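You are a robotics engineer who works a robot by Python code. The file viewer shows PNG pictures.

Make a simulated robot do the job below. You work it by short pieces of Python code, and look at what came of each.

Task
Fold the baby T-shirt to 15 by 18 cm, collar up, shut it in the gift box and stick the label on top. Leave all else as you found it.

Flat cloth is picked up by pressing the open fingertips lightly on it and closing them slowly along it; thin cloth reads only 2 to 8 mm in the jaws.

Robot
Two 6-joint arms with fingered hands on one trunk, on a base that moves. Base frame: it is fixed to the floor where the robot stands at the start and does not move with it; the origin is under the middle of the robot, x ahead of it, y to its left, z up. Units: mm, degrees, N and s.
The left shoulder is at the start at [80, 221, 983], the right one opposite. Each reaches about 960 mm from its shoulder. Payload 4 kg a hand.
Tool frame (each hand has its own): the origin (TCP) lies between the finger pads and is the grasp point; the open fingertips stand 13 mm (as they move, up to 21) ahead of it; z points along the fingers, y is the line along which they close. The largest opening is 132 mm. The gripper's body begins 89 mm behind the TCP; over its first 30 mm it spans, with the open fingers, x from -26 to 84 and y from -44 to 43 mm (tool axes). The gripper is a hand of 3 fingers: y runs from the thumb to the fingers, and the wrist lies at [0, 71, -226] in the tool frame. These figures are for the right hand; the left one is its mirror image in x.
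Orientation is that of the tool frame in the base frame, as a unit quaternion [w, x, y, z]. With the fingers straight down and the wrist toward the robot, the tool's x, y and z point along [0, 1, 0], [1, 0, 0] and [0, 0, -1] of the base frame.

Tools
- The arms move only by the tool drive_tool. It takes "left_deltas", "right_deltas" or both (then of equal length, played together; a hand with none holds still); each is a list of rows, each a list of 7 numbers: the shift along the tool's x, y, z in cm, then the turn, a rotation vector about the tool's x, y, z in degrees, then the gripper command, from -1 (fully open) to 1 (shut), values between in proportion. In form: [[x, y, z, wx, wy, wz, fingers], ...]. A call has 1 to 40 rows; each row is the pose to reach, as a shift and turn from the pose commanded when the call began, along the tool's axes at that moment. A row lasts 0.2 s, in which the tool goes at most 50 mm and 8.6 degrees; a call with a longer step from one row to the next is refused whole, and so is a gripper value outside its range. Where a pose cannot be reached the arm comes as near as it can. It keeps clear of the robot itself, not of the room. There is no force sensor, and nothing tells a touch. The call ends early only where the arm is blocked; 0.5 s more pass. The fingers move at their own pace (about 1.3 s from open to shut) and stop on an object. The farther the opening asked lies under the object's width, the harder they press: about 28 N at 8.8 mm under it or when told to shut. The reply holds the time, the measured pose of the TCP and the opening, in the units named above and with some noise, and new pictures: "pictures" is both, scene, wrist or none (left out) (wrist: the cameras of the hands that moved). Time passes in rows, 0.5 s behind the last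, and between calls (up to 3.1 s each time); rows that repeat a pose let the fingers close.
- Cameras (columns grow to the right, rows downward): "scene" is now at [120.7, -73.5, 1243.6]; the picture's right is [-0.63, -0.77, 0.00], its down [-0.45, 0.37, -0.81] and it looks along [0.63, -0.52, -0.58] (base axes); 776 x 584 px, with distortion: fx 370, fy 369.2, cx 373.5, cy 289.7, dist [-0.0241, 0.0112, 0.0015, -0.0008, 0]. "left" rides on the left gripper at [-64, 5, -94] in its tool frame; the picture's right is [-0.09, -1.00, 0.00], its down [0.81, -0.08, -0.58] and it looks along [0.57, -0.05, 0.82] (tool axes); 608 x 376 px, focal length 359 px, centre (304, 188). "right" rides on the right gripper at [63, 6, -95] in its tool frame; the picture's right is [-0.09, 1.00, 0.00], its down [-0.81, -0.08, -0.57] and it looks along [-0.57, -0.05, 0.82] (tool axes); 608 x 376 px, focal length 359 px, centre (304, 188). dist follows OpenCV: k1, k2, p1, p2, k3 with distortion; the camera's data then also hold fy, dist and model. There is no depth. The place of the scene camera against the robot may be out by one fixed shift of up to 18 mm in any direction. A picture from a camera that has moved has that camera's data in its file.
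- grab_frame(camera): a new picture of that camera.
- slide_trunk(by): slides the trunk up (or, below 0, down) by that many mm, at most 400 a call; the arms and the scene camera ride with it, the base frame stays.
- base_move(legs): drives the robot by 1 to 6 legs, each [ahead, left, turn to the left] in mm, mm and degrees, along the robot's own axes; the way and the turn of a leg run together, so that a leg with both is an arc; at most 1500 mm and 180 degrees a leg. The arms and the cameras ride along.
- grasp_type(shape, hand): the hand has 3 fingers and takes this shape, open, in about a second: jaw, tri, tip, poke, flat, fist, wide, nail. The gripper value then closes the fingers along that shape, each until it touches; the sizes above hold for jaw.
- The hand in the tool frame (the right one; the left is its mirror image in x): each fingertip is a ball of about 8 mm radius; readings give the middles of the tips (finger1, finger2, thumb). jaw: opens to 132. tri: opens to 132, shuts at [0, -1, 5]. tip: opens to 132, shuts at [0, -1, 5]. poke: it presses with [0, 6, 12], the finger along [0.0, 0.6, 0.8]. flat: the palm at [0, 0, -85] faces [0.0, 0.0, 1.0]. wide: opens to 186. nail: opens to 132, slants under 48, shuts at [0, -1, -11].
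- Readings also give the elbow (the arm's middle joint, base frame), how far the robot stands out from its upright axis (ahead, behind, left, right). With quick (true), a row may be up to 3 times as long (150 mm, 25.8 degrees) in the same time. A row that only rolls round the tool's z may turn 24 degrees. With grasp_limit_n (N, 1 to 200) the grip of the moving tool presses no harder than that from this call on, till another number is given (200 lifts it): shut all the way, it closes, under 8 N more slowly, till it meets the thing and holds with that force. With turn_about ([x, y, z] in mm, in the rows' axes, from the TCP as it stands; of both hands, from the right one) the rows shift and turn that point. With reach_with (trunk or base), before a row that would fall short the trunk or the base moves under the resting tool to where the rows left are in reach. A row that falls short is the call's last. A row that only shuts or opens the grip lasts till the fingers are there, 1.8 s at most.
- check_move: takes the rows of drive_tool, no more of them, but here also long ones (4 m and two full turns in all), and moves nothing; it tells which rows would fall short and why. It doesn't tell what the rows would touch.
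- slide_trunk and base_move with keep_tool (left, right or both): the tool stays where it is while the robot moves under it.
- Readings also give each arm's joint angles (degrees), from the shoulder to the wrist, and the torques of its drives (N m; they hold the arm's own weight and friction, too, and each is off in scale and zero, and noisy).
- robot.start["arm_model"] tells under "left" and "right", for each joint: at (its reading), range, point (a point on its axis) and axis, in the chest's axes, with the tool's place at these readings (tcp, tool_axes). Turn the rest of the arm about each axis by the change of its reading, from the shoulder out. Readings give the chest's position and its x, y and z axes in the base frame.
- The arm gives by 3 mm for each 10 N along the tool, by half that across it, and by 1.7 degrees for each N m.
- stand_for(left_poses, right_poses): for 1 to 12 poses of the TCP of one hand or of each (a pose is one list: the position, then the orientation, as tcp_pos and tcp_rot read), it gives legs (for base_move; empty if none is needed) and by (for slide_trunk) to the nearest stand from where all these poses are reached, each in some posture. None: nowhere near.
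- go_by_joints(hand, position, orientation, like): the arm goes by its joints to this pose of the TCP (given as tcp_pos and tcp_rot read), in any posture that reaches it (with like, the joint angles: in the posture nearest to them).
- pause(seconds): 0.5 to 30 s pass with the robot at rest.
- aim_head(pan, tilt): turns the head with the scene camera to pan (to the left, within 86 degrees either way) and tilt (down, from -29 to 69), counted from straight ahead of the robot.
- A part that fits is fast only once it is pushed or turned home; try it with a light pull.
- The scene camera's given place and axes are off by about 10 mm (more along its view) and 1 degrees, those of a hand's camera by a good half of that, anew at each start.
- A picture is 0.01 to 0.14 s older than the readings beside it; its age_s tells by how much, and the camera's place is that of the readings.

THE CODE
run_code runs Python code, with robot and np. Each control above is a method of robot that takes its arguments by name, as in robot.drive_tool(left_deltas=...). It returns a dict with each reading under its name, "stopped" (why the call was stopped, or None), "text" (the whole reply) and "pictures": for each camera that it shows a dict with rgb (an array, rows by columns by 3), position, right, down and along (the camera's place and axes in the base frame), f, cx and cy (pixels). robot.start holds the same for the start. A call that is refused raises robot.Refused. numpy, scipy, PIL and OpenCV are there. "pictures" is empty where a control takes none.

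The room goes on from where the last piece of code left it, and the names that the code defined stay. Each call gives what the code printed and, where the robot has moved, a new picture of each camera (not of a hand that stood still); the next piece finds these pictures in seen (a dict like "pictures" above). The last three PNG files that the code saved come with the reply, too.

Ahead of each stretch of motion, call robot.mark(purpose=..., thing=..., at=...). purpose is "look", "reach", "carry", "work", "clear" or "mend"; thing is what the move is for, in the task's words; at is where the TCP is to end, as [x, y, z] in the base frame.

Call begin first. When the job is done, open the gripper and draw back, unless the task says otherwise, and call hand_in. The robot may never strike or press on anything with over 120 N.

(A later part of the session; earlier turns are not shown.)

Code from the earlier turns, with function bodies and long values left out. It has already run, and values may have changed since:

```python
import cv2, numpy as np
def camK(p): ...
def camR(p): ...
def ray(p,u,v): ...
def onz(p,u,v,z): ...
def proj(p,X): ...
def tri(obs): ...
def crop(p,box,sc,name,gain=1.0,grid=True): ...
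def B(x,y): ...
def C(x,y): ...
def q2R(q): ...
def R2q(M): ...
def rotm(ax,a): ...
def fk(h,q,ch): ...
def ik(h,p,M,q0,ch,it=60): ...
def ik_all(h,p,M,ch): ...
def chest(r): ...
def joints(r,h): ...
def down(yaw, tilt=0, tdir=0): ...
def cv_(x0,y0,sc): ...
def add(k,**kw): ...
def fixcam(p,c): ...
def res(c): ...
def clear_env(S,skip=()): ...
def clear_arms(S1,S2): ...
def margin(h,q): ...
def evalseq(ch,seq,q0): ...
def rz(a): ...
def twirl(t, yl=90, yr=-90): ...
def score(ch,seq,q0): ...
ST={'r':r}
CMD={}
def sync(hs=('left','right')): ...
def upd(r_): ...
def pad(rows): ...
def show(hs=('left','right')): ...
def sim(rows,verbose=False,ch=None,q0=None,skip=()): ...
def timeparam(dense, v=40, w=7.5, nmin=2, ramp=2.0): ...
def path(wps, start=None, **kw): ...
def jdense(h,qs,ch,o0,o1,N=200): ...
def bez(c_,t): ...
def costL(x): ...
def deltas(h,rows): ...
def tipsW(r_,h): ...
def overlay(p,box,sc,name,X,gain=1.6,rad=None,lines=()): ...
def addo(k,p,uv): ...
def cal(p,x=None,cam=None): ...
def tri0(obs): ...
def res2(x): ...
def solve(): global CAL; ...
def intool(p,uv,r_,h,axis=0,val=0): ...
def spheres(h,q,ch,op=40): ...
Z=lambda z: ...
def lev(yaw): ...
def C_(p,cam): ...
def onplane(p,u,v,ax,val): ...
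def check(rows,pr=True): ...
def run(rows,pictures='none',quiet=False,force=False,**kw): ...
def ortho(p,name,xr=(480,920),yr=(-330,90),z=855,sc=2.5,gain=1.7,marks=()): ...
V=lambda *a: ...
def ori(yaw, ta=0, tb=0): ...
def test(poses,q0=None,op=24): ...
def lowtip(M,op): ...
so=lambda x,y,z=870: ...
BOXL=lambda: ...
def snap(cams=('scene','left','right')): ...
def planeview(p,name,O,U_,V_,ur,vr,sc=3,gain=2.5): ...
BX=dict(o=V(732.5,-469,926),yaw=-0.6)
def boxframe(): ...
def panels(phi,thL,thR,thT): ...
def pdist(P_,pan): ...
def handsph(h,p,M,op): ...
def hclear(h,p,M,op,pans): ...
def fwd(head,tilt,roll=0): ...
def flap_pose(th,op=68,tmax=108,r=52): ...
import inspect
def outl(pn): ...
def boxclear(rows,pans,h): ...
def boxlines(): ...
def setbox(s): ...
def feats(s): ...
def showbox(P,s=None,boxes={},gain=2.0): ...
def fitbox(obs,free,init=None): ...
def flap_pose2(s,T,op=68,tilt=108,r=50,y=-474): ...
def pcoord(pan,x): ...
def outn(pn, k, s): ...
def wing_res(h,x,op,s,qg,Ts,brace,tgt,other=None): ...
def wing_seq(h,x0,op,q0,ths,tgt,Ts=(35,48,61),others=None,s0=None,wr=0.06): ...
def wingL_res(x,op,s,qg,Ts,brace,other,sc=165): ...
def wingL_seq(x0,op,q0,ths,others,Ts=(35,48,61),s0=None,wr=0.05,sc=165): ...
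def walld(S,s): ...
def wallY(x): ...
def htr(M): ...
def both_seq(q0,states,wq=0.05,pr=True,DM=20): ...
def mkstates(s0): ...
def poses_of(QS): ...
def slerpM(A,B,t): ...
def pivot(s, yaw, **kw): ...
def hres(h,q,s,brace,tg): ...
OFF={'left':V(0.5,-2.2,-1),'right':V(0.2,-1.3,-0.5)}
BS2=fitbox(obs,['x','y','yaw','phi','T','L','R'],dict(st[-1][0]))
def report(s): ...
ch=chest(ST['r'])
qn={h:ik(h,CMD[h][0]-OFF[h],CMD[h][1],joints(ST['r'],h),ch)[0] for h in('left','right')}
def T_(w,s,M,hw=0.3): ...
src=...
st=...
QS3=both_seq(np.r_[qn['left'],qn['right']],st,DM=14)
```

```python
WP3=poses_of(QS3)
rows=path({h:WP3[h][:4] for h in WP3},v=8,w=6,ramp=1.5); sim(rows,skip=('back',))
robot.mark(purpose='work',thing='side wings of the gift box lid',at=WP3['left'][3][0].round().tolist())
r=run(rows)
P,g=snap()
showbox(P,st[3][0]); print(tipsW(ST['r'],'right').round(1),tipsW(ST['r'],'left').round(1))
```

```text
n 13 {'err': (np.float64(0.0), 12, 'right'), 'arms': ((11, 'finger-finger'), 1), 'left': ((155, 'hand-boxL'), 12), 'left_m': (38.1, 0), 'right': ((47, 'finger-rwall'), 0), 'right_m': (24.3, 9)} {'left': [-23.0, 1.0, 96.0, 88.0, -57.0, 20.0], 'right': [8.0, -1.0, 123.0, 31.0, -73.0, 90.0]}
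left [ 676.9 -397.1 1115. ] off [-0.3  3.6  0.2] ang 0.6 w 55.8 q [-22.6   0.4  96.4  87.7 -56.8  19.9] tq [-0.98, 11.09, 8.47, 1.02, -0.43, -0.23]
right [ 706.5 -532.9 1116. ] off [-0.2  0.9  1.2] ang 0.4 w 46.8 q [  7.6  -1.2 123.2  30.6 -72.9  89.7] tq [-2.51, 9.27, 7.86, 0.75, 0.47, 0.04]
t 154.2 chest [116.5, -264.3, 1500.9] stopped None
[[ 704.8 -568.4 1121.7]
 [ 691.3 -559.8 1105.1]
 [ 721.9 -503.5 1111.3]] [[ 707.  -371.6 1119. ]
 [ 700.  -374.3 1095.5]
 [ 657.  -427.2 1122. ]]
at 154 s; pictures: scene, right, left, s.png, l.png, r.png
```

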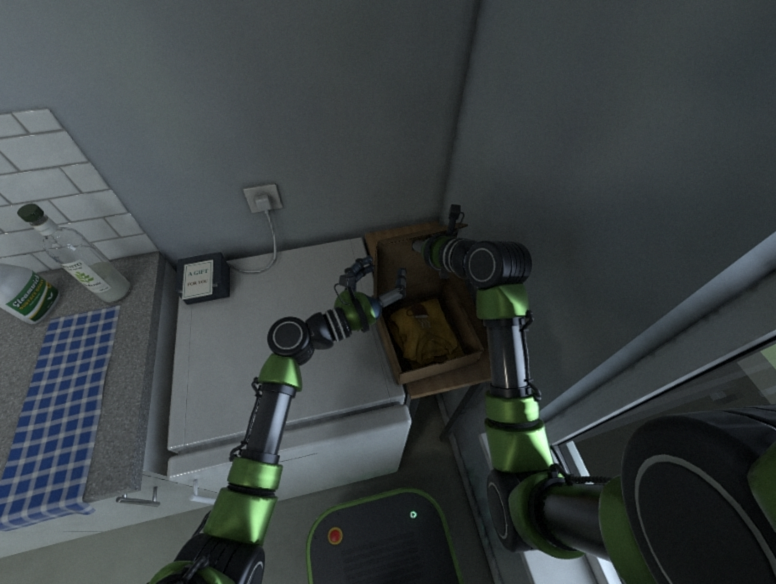

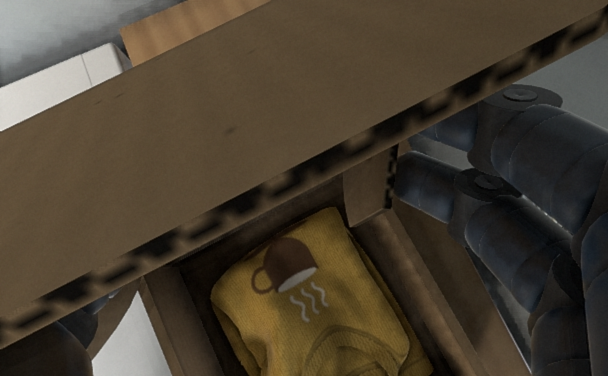

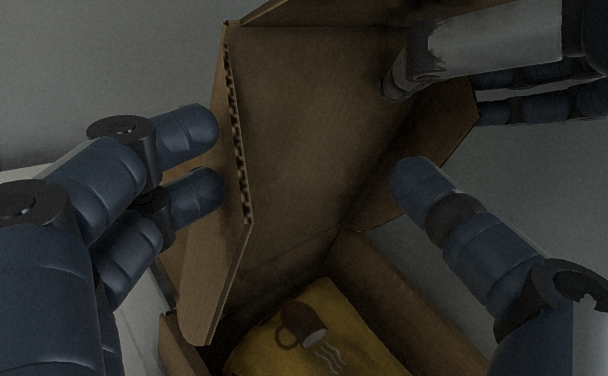

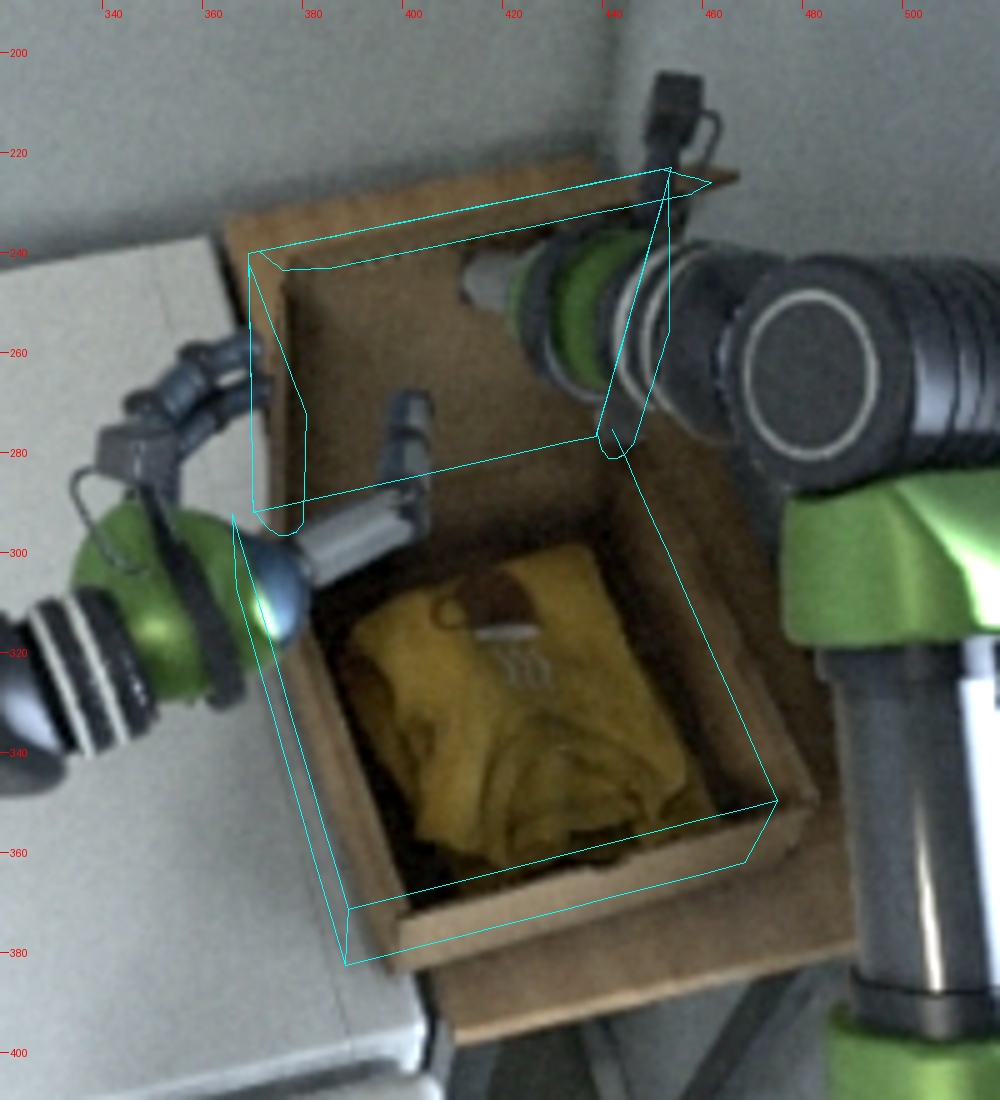

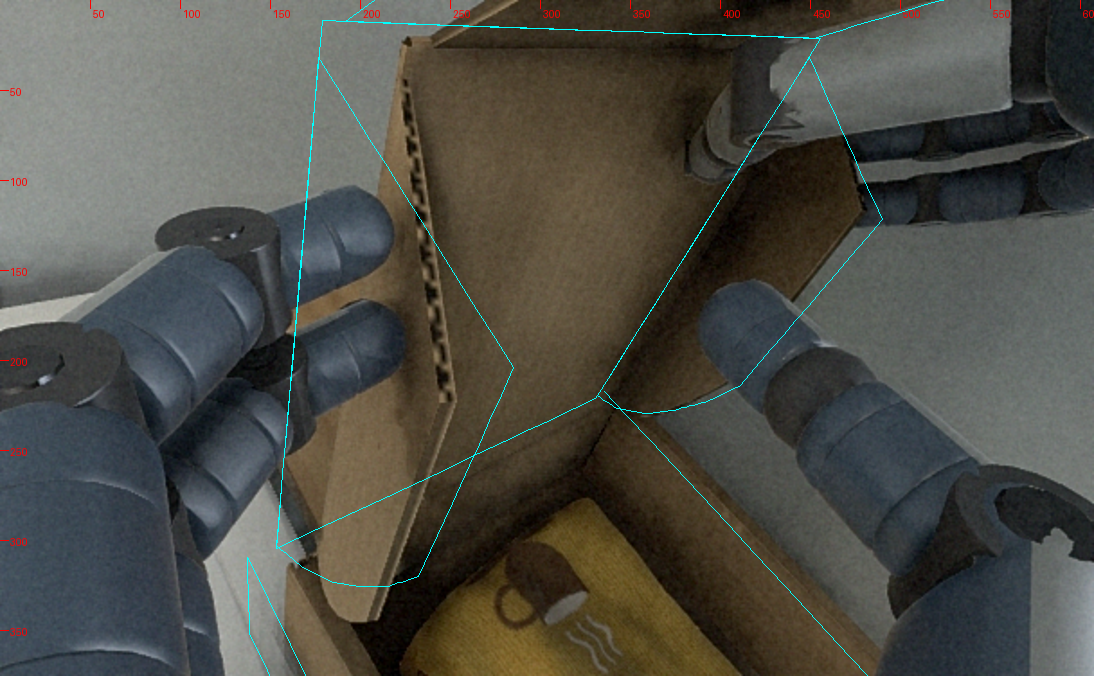

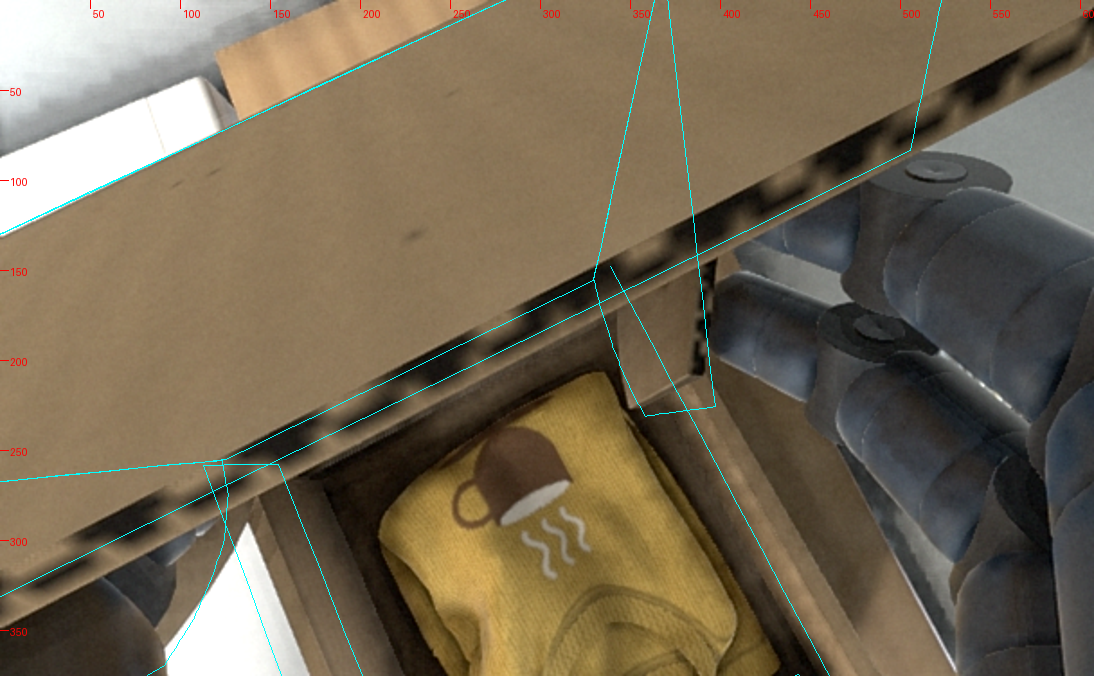

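```python
S_,R_,L_=P['scene'],P['right'],P['left']
obs=[(S_,'flb',(398,384)),(S_,'frt',(483,349.5)),(S_,'flt',(399,373.3)),(S_,'Tr1',(467,224.5)),
 (L_,'cl',(226,23)),(L_,'Lt',(247,221)),(L_,'Lb',(206,344)),(L_,('cl','cr'),(400,22)),(L_,'blt',(159,314)),(L_,'Rt',(478,112)),(L_,'bri',(341,229)),(L_,('bri','fri'),(500,357)),
 (R_,('cl','cr'),(10,127)),(R_,'Rt',(387,207)),(R_,'Rb',(349,226)),(R_,('Tl','Tr'),(300,175)),(R_,('bri','fri'),(430,288)),(R_,'blt',(138,280))]
BS3=fitbox(obs,['x','y','yaw','phi','T','L','R'],dict(st[3][0],y=-485.,L=85.,R=115.)); showbox(P,BS3); report(BS3)
```

```text
{'x': 739.8, 'y': -485.7, 'yaw': 3.8, 'phi': 89.4, 'L': 66.1, 'R': 124.0, 'T': 50.0} [ 3.1  3.7  3.4 -0.3  3.5  2.9  1.4 -1.1 -0.7 -1.  -0.3  1.1  0.6  3.4 -1.6  3.7  4.4  1.2 -1.4  1.8 -7.3 13.2  1.1 -2.  -1.5  1.6 -0.7  0.6  2.1 -2.8 -8.2]
left {'lid': (22.9, 'f1tip'), 'wL': (-2.9, 'f2tip'), 'wR': (112.3, 'thtip'), 'flap': (31.4, 'f1tip'), 'wall': (225, 'thtip')}
   wing [193.  30.] 11.7 lid [193. 116.] -22.9
   wing [170.  36.] 6.7 lid [170. 114.] -30.4
   wing [197.  58.] -57.6 lid [197.  64.] -76.5
right {'lid': (8.1, 'thtip'), 'wL': (68.4, 'th_2'), 'wR': (0.1, 'f1tip'), 'flap': (8.4, 'th_2'), 'wall': (73, 'wrist')}
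   wing [196.  39.] 10.7 lid [196. -80.] -38.3
   wing [180.  55.] 10.2 lid [180. -71.] -51.3
   wing [185.  57.] -53.9 lid [185. -17.] -16.9
at 154 s; pictures: s.png, l.png, r.png
```

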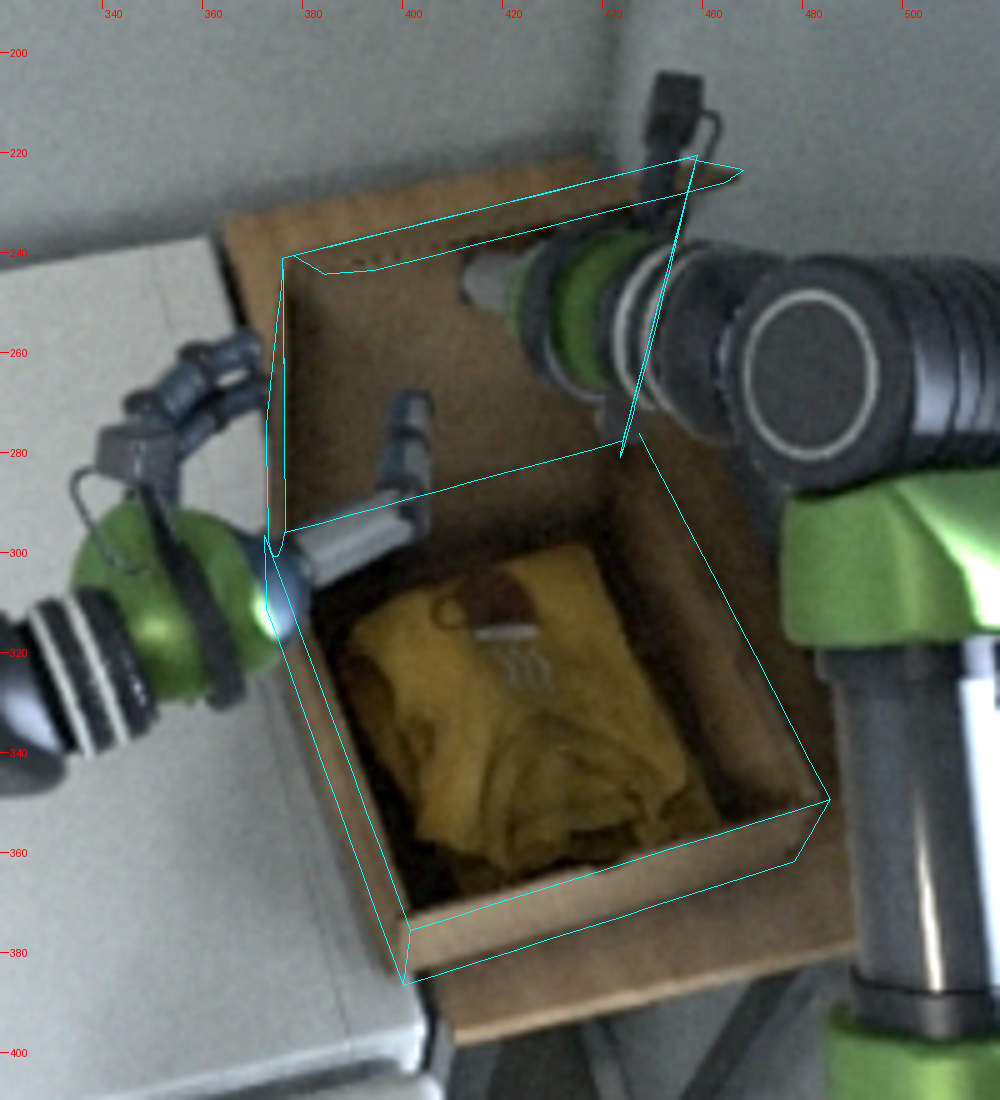

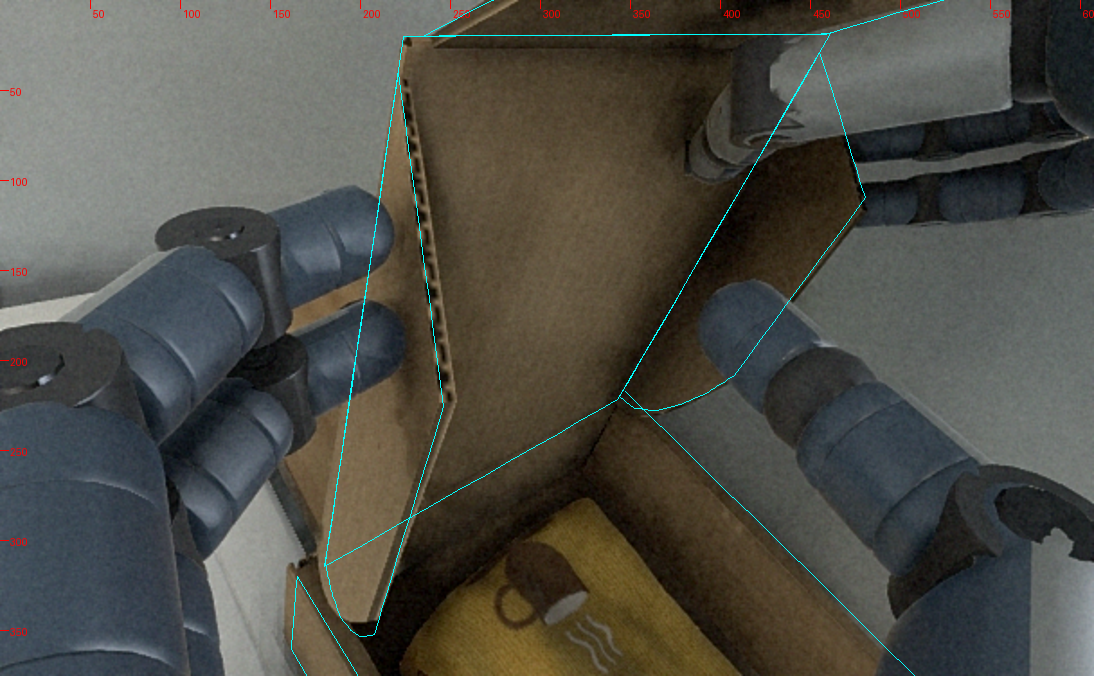

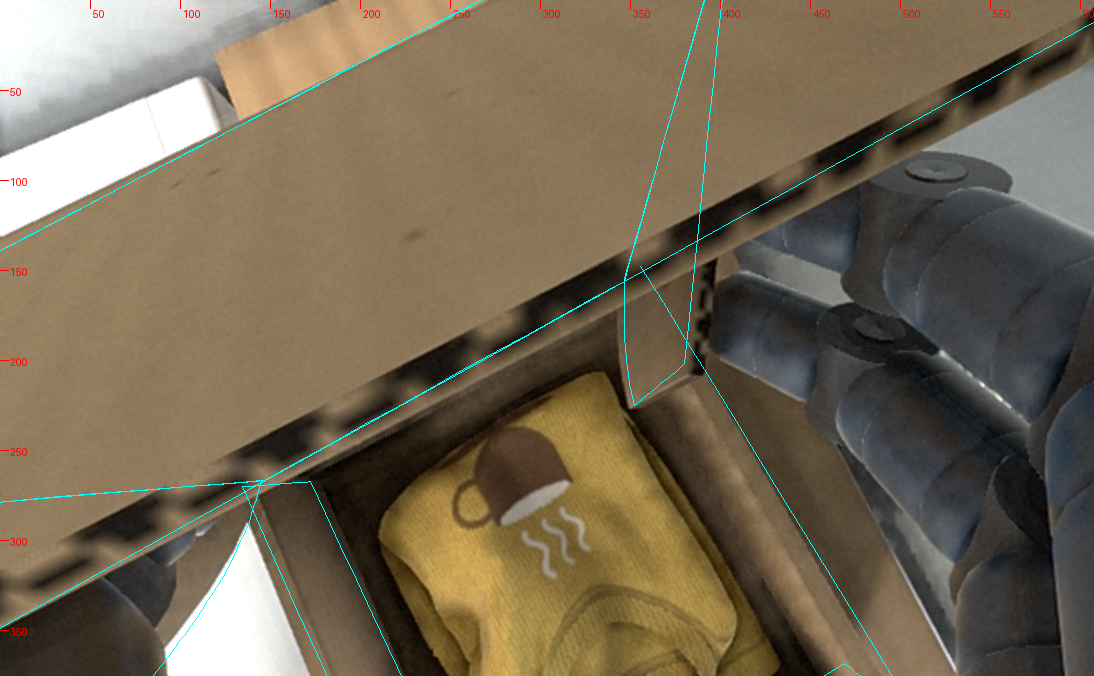

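```python
def boxframe():
    B=rz(BX['yaw'])@rotm([1,0,0],np.radians(BX.get('roll',0)))@rotm([0,1,0],np.radians(BX.get('pitch',0))); return BX['o'],B
def setbox(s):
    BX['o']=V(s['x'],s['y'],926.+s.get('dz',0)); BX['yaw']=s['yaw']; BX['roll']=s.get('roll',0); BX['pitch']=s.get('pitch',0); return panels(s['phi'],s['L'],s['R'],s['T'])
BS3=fitbox(obs,['x','y','yaw','phi','T','L','R','roll','pitch','dz'],dict(BS3,roll=0.,pitch=0.,dz=0.)); showbox(P,BS3); report(BS3)
F=feats(BS3); print({k:F[k].round() for k in('flb','frb','blb')})
```

```text
{'x': 737.6, 'y': -484.0, 'yaw': 2.8, 'phi': 83.1, 'L': 67.4, 'R': 123.9, 'T': 50.2, 'roll': 1.0, 'pitch': 7.1, 'dz': -2.1} [ 1.5  3.7  4.4 -3.9  1.  -2.6  1.9 -0.1 -0.8 -1.7 -0.1 -1.6  0.3  2.3  0.3  2.3  5.6  0.4  0.5  1.9 -1.7  3.1  1.1 -1.8 -1.2  1.4  1.5 -0.1  3.4 -3.8 -7.3]
left {'lid': (25.8, 'f1tip'), 'wL': (-2.6, 'f2tip'), 'wR': (112.9, 'thtip'), 'flap': (33.6, 'f1tip'), 'wall': (225, 'thtip')}
   wing [193.  33.] 12.2 lid [193. 117.] -25.9
   wing [170.  39.] 7.0 lid [170. 114.] -33.0
   wing [197.  61.] -57.0 lid [197.  64.] -78.6
right {'lid': (8.5, 'thtip'), 'wL': (68.2, 'th_2'), 'wR': (-0.3, 'f1tip'), 'flap': (8.5, 'th_2'), 'wall': (73, 'wrist')}
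   wing [199.  39.] 9.7 lid [199. -79.] -37.8
   wing [182.  55.] 9.5 lid [182. -70.] -50.7
   wing [188.  58.] -54.6 lid [188. -16.] -17.4
{'flb': array([ 508., -391.,  877.]), 'frb': array([ 518., -598.,  874.]), 'blb': array([ 726., -380.,  850.])}
at 154 s; pictures: s.png, l.png, r.png
```

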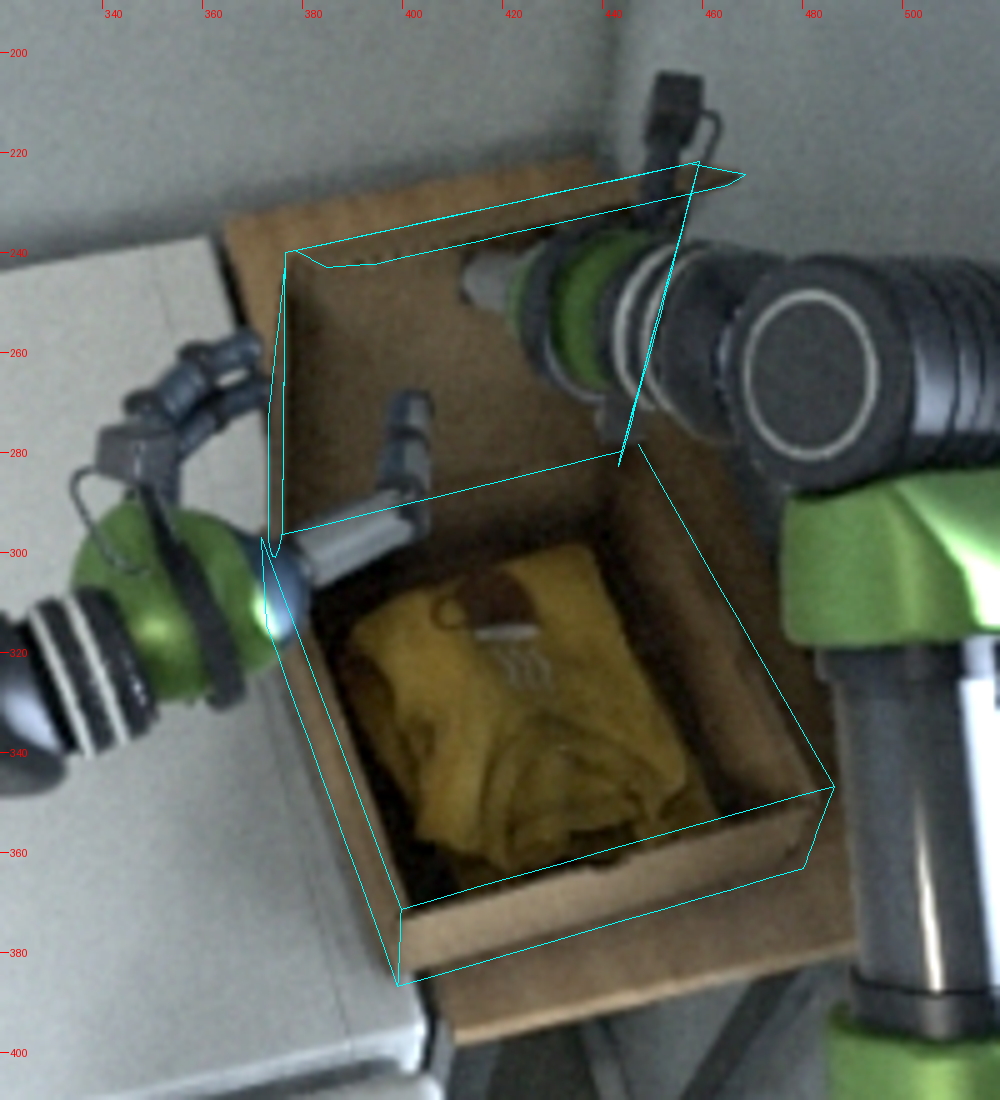

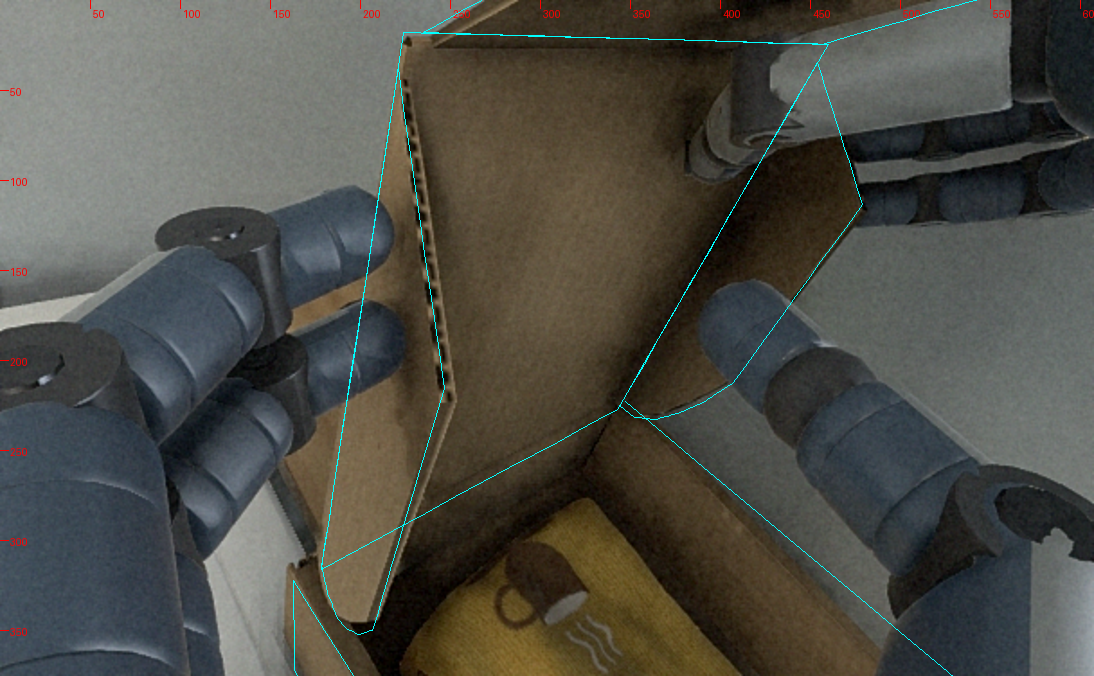

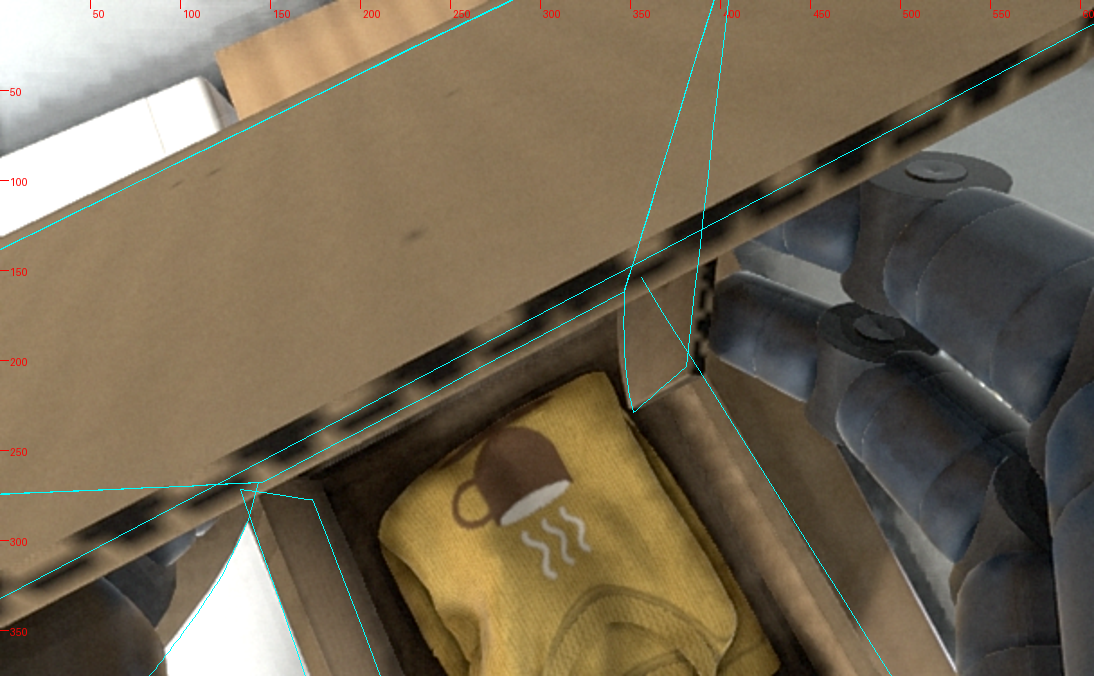

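```python
obs=[(S_,'flb',(398,384)),(S_,'frt',(483,349.5)),(S_,'flt',(399,373.3)),(S_,'Tr1',(467,224.5)),
 (L_,'cl',(226,23)),(L_,'Lt',(248,221)),(L_,'Lb',(206,344)),(L_,('cl','cr'),(400,22)),(L_,'blt',(159,314)),(L_,'Rt',(478,112)),(L_,('brt','frt'),(480,348)),
 (R_,('cl','cr'),(10,127)),(R_,'Rt',(387,207)),(R_,'Rb',(349,226)),(R_,('Tl','Tr'),(300,175)),(R_,('brt','frt'),(460,330)),(R_,('blt','flt'),(160,360))]
BS3=fitbox(obs,['x','y','yaw','phi','T','L','R'],dict(BS3,roll=0.,pitch=0.,dz=0.)); showbox(P,BS3); report(BS3)
fitbox(obs,['x','y','yaw','phi','T','L','R','roll'],BS3); setbox(BS3)
pn=setbox(BS3)
for dz in (0,-6,-12): print(dz,hclear('right',CMD['right'][0]-OFF['right']+V(0,0,dz),CMD['right'][1],48,pn))
```

```text
{'x': 744.5, 'y': -483.7, 'yaw': 3.0, 'phi': 88.1, 'L': 70.1, 'R': 121.8, 'T': 48.0, 'roll': 0.0, 'pitch': 0.0, 'dz': 0.0} [-1.   1.1 -0.  -1.  -0.6  0.4  0.4 -0.7 -3.  -1.3 -0.1  1.   0.3  1.  -1.4 -0.6 -0.1  1.4  0.7  2.7  1.  -2.   0.2  0.8 -0.7  0.4 -0.8 -6.3]
left {'lid': (23.3, 'f1tip'), 'wL': (-3.5, 'f2tip'), 'wR': (111.6, 'thtip'), 'flap': (31.0, 'f1tip'), 'wall': (225, 'thtip')}
   wing [194.  31.] 11.0 lid [194. 114.] -25.2
   wing [171.  37.] 6.1 lid [171. 111.] -33.1
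   wing [199.  62.] -56.7 lid [199.  61.] -77.9
right {'lid': (8.5, 'thtip'), 'wL': (70.5, 'th_2'), 'wR': (0.2, 'f1tip'), 'flap': (8.9, 'th_2'), 'wall': (73, 'wrist')}
   wing [197.  37.] 10.9 lid [197. -83.] -37.5
   wing [181.  54.] 10.2 lid [181. -73.] -51.0
   wing [186.  54.] -54.0 lid [186. -19.] -17.3
{'x': 744.3, 'y': -482.4, 'yaw': 3.4, 'phi': 88.1, 'L': 68.7, 'R': 122.2, 'T': 47.9, 'roll': 0.7, 'pitch': 0.0, 'dz': 0.0} [-1.1  1.4 -0.2 -1.1 -0.1  0.5  1.3 -0.7 -1.2 -2.1  0.4  0.4 -0.3  1.3 -1.2 -1.3  0.4  1.1  0.8  3.6  1.1 -1.4 -0.7  0.5 -1.1  0.3 -0.5 -5.1]
0 {'lid': (8.5, 'thtip'), 'wL': (70.5, 'th_2'), 'wR': (0.2, 'f1tip'), 'flap': (8.9, 'th_2'), 'wall': (73, 'wrist')}
-6 {'lid': (8.7, 'thtip'), 'wL': (69.8, 'th_2'), 'wR': (0.3, 'f1tip'), 'flap': (13.5, 'th_2'), 'wall': (73, 'wrist')}
-12 {'lid': (8.9, 'thtip'), 'wL': (69.4, 'th_2'), 'wR': (0.4, 'f1tip'), 'flap': (18.1, 'th_2'), 'wall': (73, 'wrist')}
at 154 s; pictures: s.png, l.png, r.png
```

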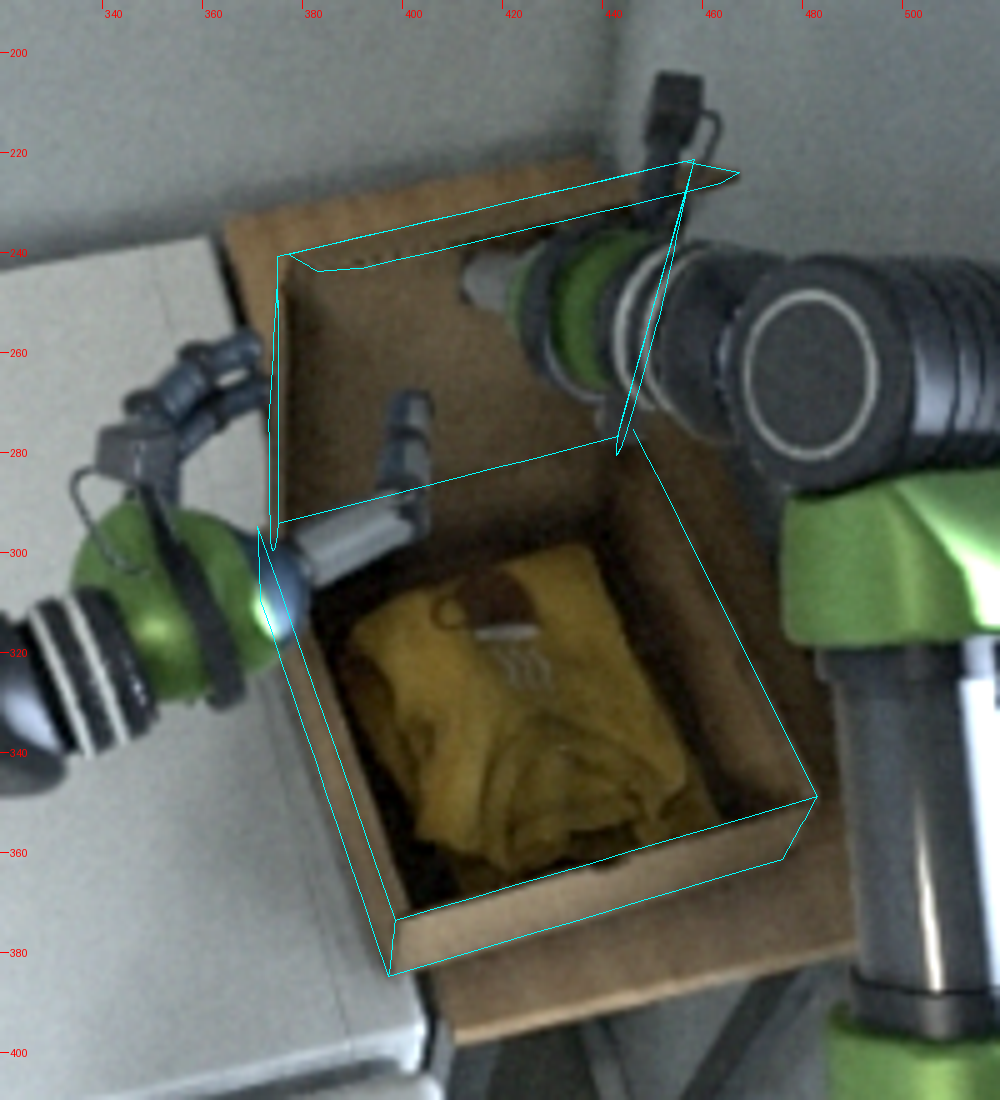

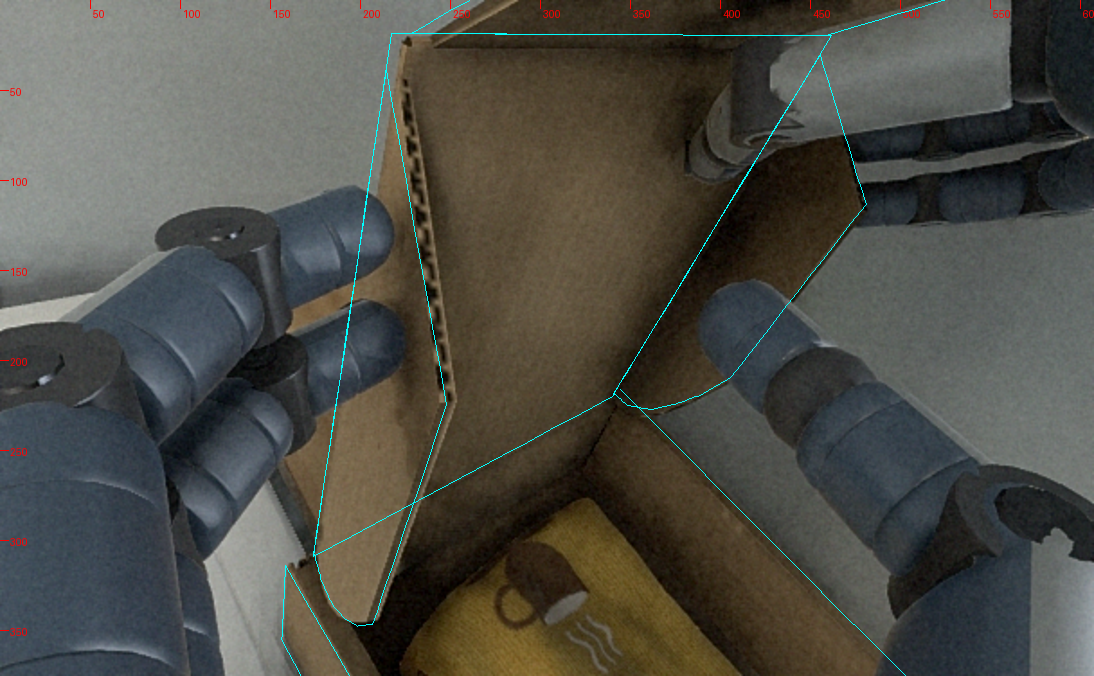

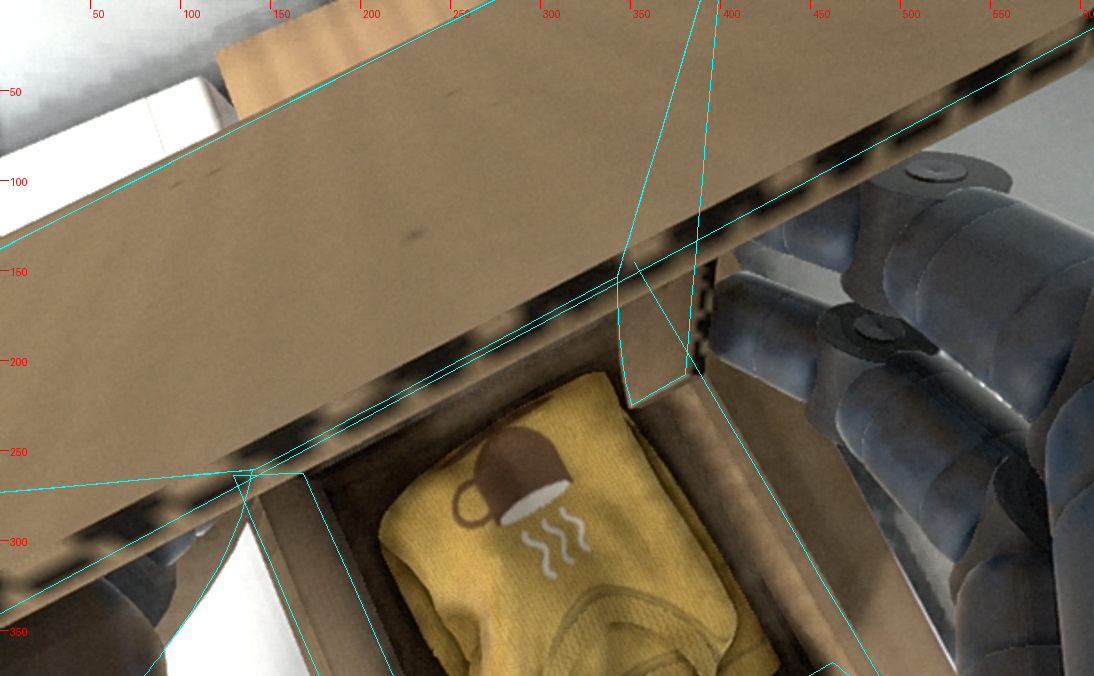

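```python
(pl,Ml),(pr_,Mr)=CMD['left'],CMD['right']
Mr2=Mr@rotm([0,0,1],np.radians(-3))
f2r=pr_+Mr@V(-12,32.3,5); pr2=f2r-Mr2@V(-12,32.3,5)
wps={'left':[(pl+V(-5,-2,-12),Ml,56),(pl+V(-7,-12,-13),Ml,56),(pl+V(-7,-22,-13),Ml,56)],
     'right':[(pr2+V(3,0,-14),Mr2,48),(pr2+V(3,0,-15),Mr2,48),(pr2+V(3,0,-15),Mr2,48)]}
rows=path(wps,v=7,w=5,ramp=1.2); sim(rows,skip=('back',)); boxclear(rows,setbox(BS3),'right')
robot.mark(purpose='mend',thing='left side wing of the gift box lid',at=(pl+V(-7,-22,-13)).round().tolist())
r=run(rows)
P,g=snap()
showbox(P,dict(BS3,L=100.)); print(tipsW(ST['r'],'right').round(1),tipsW(ST['r'],'left').round(1))
```

```text
n 7 {'err': (np.float64(0.0), 6, 'right'), 'arms': ((28, 'finger-finger'), 6), 'left': ((138, 'hand-boxL'), 5), 'left_m': (51.5, 0), 'right': ((70, 'fore-rwall'), 0), 'right_m': (24.6, 0)} {'left': [-26.0, 2.0, 93.0, 89.0, -54.0, 18.0], 'right': [8.0, -1.0, 120.0, 31.0, -72.0, 86.0]}
right {'lid': (7.7, 'thtip', 2), 'wL': (69.0, 'th_2', 2), 'wR': (-1.2, 'f1tip', 3), 'flap': (11.3, 'th_2', 0), 'wall': (72, 'wrist', 0)}
left [ 669.4 -418.3 1102.7] off [-0.8  4.4  0.9] ang 0.4 w 56.6 q [-25.9   0.9  93.9  88.5 -53.6  17.7] tq [-1.85, 9.74, 6.61, 0.62, -0.43, 0.1]
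right [ 708.1 -531.1 1099.4] off [-0.7  1.7  0.8] ang 0.3 w 46.2 q [  7.3  -1.4 120.9  30.5 -72.5  86.7] tq [-1.7, 9.26, 7.71, 0.74, 0.56, -0.07]
t 156.3 chest [115.9, -263.8, 1500.8] stopped None
[[ 709.2 -566.2 1105.3]
 [ 693.7 -560.8 1088.3]
 [ 722.5 -501.4 1093.5]] [[ 699.5 -392.9 1106.8]
 [ 693.7 -394.7 1083.5]
 [ 649.4 -448.4 1109.6]]
at 156 s; pictures: scene, right, left, s.png, l.png, r.png
```

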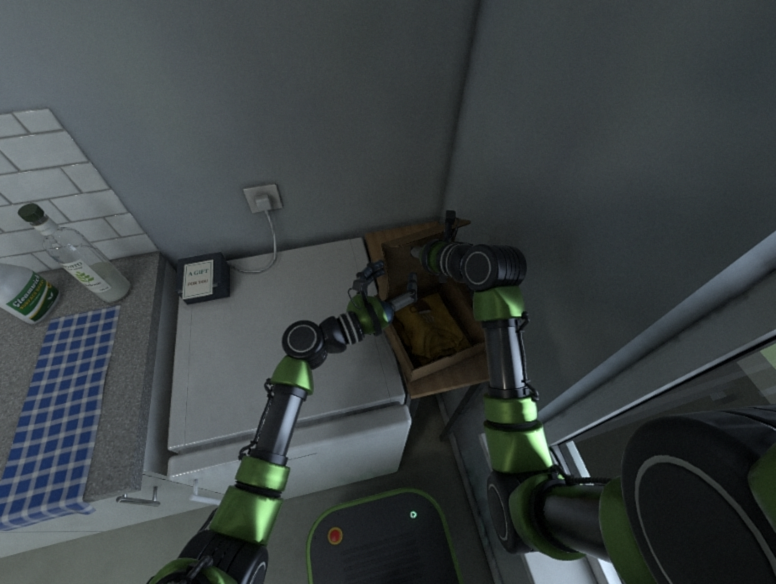

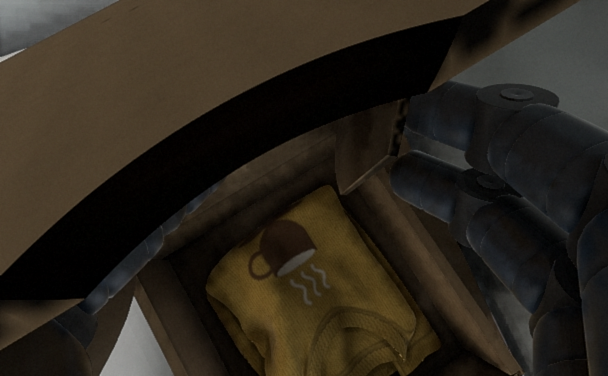

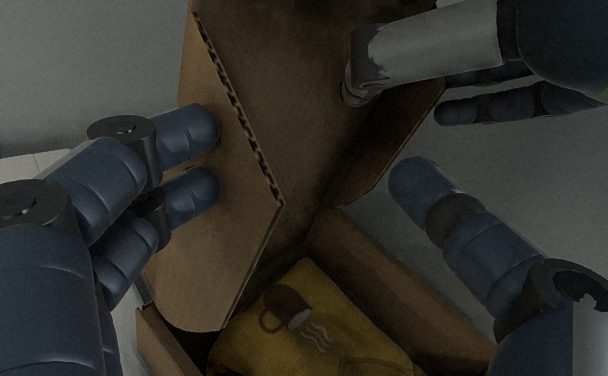

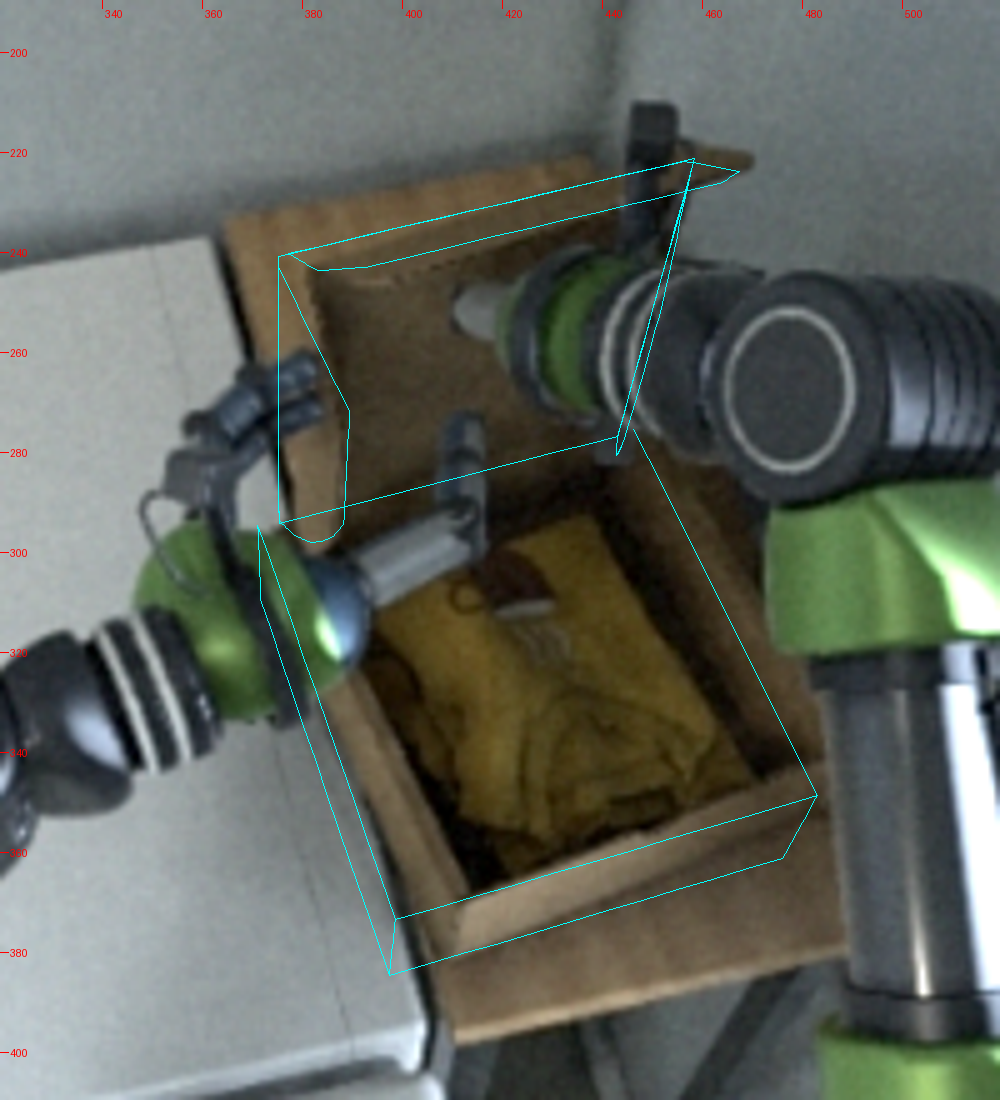

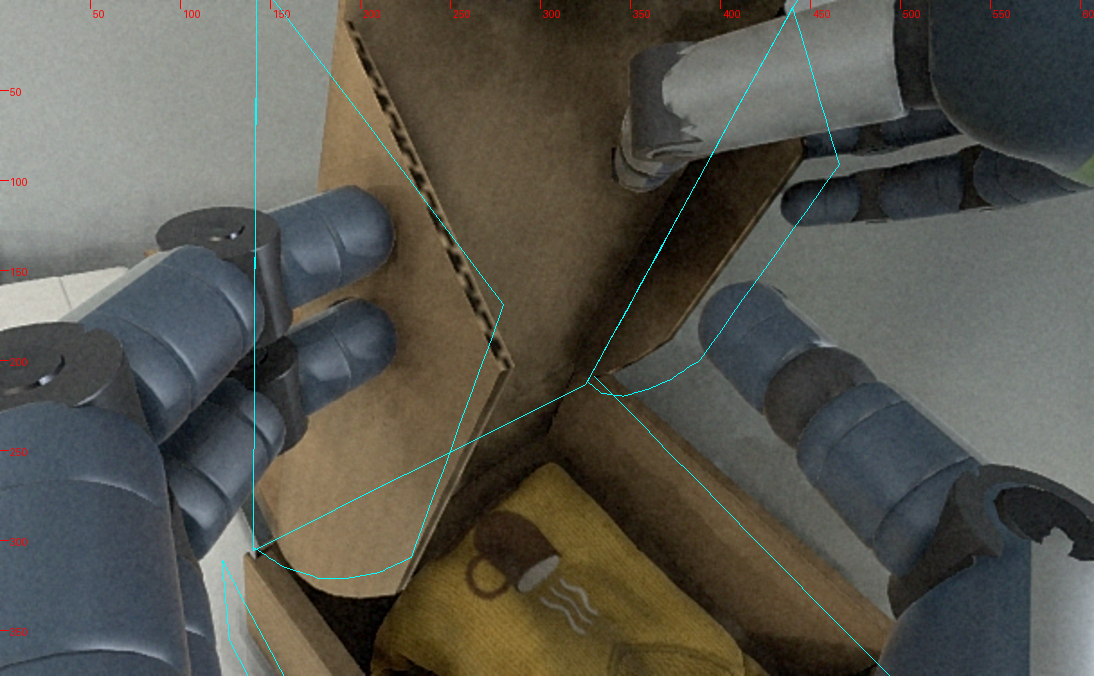

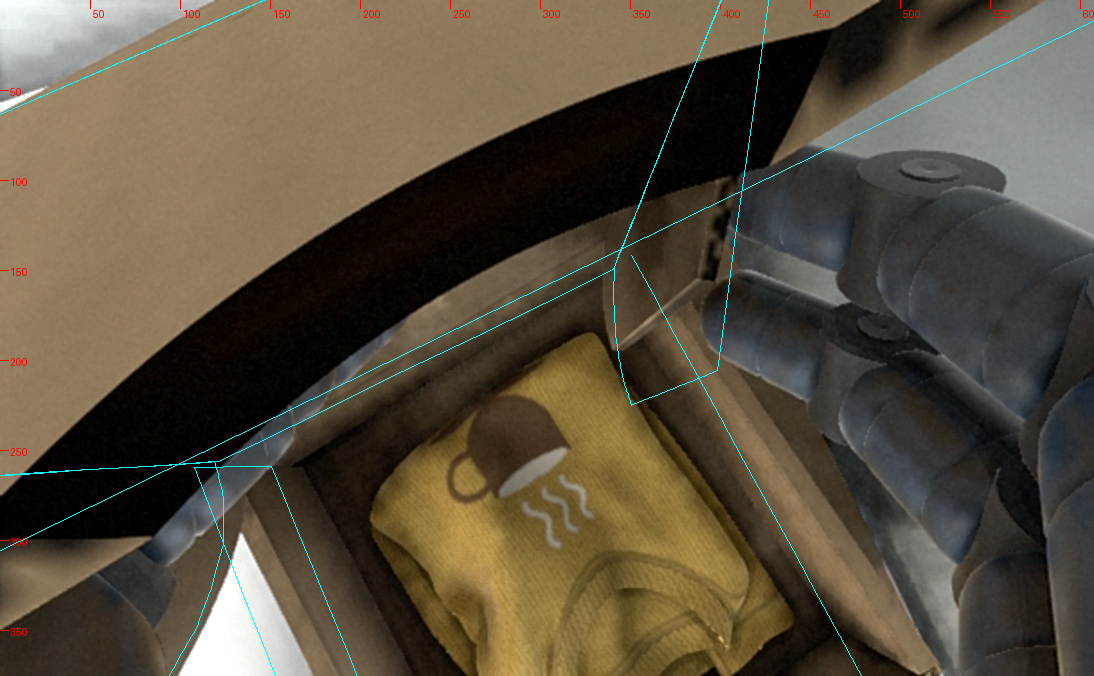

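```python
S_,R_,L_=P['scene'],P['right'],P['left']
obs=[(S_,'flb',(409.5,380.5)),(S_,'flt',(411,370)),(S_,('flt','frt'),(480,342.8)),(S_,'Tr1',(470,221.3)),
 (L_,'Lt',(281,203)),(L_,'Lb',(221,330)),(L_,('hl','cl'),(185,40)),(L_,('L0','Lt'),(200,22)),(L_,'blt',(137,308)),(L_,'Rt',(446,84)),(L_,'Rb',(372,189)),(L_,('brt','frt'),(480,333)),
 (R_,('cl','cr'),(10,57)),(R_,'Rt',(394,154)),(R_,'Rb',(341,194)),(R_,('Tl','Tr'),(520,12)),(R_,('brt','frt'),(480,318)),(R_,('blt','flt'),(165,360))]
BS4=fitbox(obs,['x','y','yaw','phi','T','L','R'],dict(BS3,L=88.,R=135.,yaw=8.)); showbox(P,BS4); report(BS4)
fitbox(obs,['x','y','yaw','phi','T','L','R','roll'],BS4); F=feats(BS4); print({k:F[k].round() for k in('flb','frb','blb','brt')})
```

```text
{'x': 752.9, 'y': -490.1, 'yaw': 8.4, 'phi': 85.7, 'L': 81.8, 'R': 131.6, 'T': 46.7, 'roll': 0.0, 'pitch': 0.0, 'dz': 0.0} [-1.5  1.7 -0.6  0.4 -0.4  1.3 -0.9  0.   0.2  0.2 -0.2 -1.4  1.7 -1.4 -0.3  1.5 -1.   1.7 -2.7 -0.1  1.6 -2.1  1.4 -0.1  0.3  0.4 -1.8 -2.8]
left {'lid': (18.1, 'f1tip'), 'wL': (-6.3, 'f2tip'), 'wR': (99.8, 'thtip'), 'flap': (33.8, 'f1tip'), 'wall': (203, 'thtip')}
   wing [183.  26.] 7.3 lid [183. 104.] -24.9
   wing [160.  34.] 5.3 lid [160. 103.] -32.7
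   wing [190.  76.] -47.9 lid [190.  56.] -82.3
right {'lid': (10.0, 'thtip'), 'wL': (52.0, 'th_2'), 'wR': (-0.3, 'f1tip'), 'flap': (15.7, 'cam'), 'wall': (73, 'wrist')}
   wing [183.  47.] 9.0 lid [183. -69.] -40.8
   wing [167.  63.] 13.8 lid [167. -61.] -56.6
   wing [169.  71.] -51.9 lid [169.  -7.] -19.1
{'x': 752.8, 'y': -488.7, 'yaw': 8.9, 'phi': 85.8, 'L': 80.5, 'R': 131.3, 'T': 47.2, 'roll': 0.7, 'pitch': 0.0, 'dz': 0.0} [-1.7  2.  -0.2  0.4 -0.6  1.9 -0.9  0.4 -0.4 -0.4  0.2 -0.4  0.1 -2.3  0.3  1.3 -1.   1.4 -2.6  0.8  1.4 -1.4  0.4 -0.1 -0.   0.3 -1.4 -1.6]
{'flb': array([ 523., -420.,  850.]), 'frb': array([ 553., -624.,  850.]), 'blb': array([ 740., -387.,  850.]), 'brt': array([ 771., -592.,  925.])}
at 156 s; pictures: s.png, l.png, r.png
```

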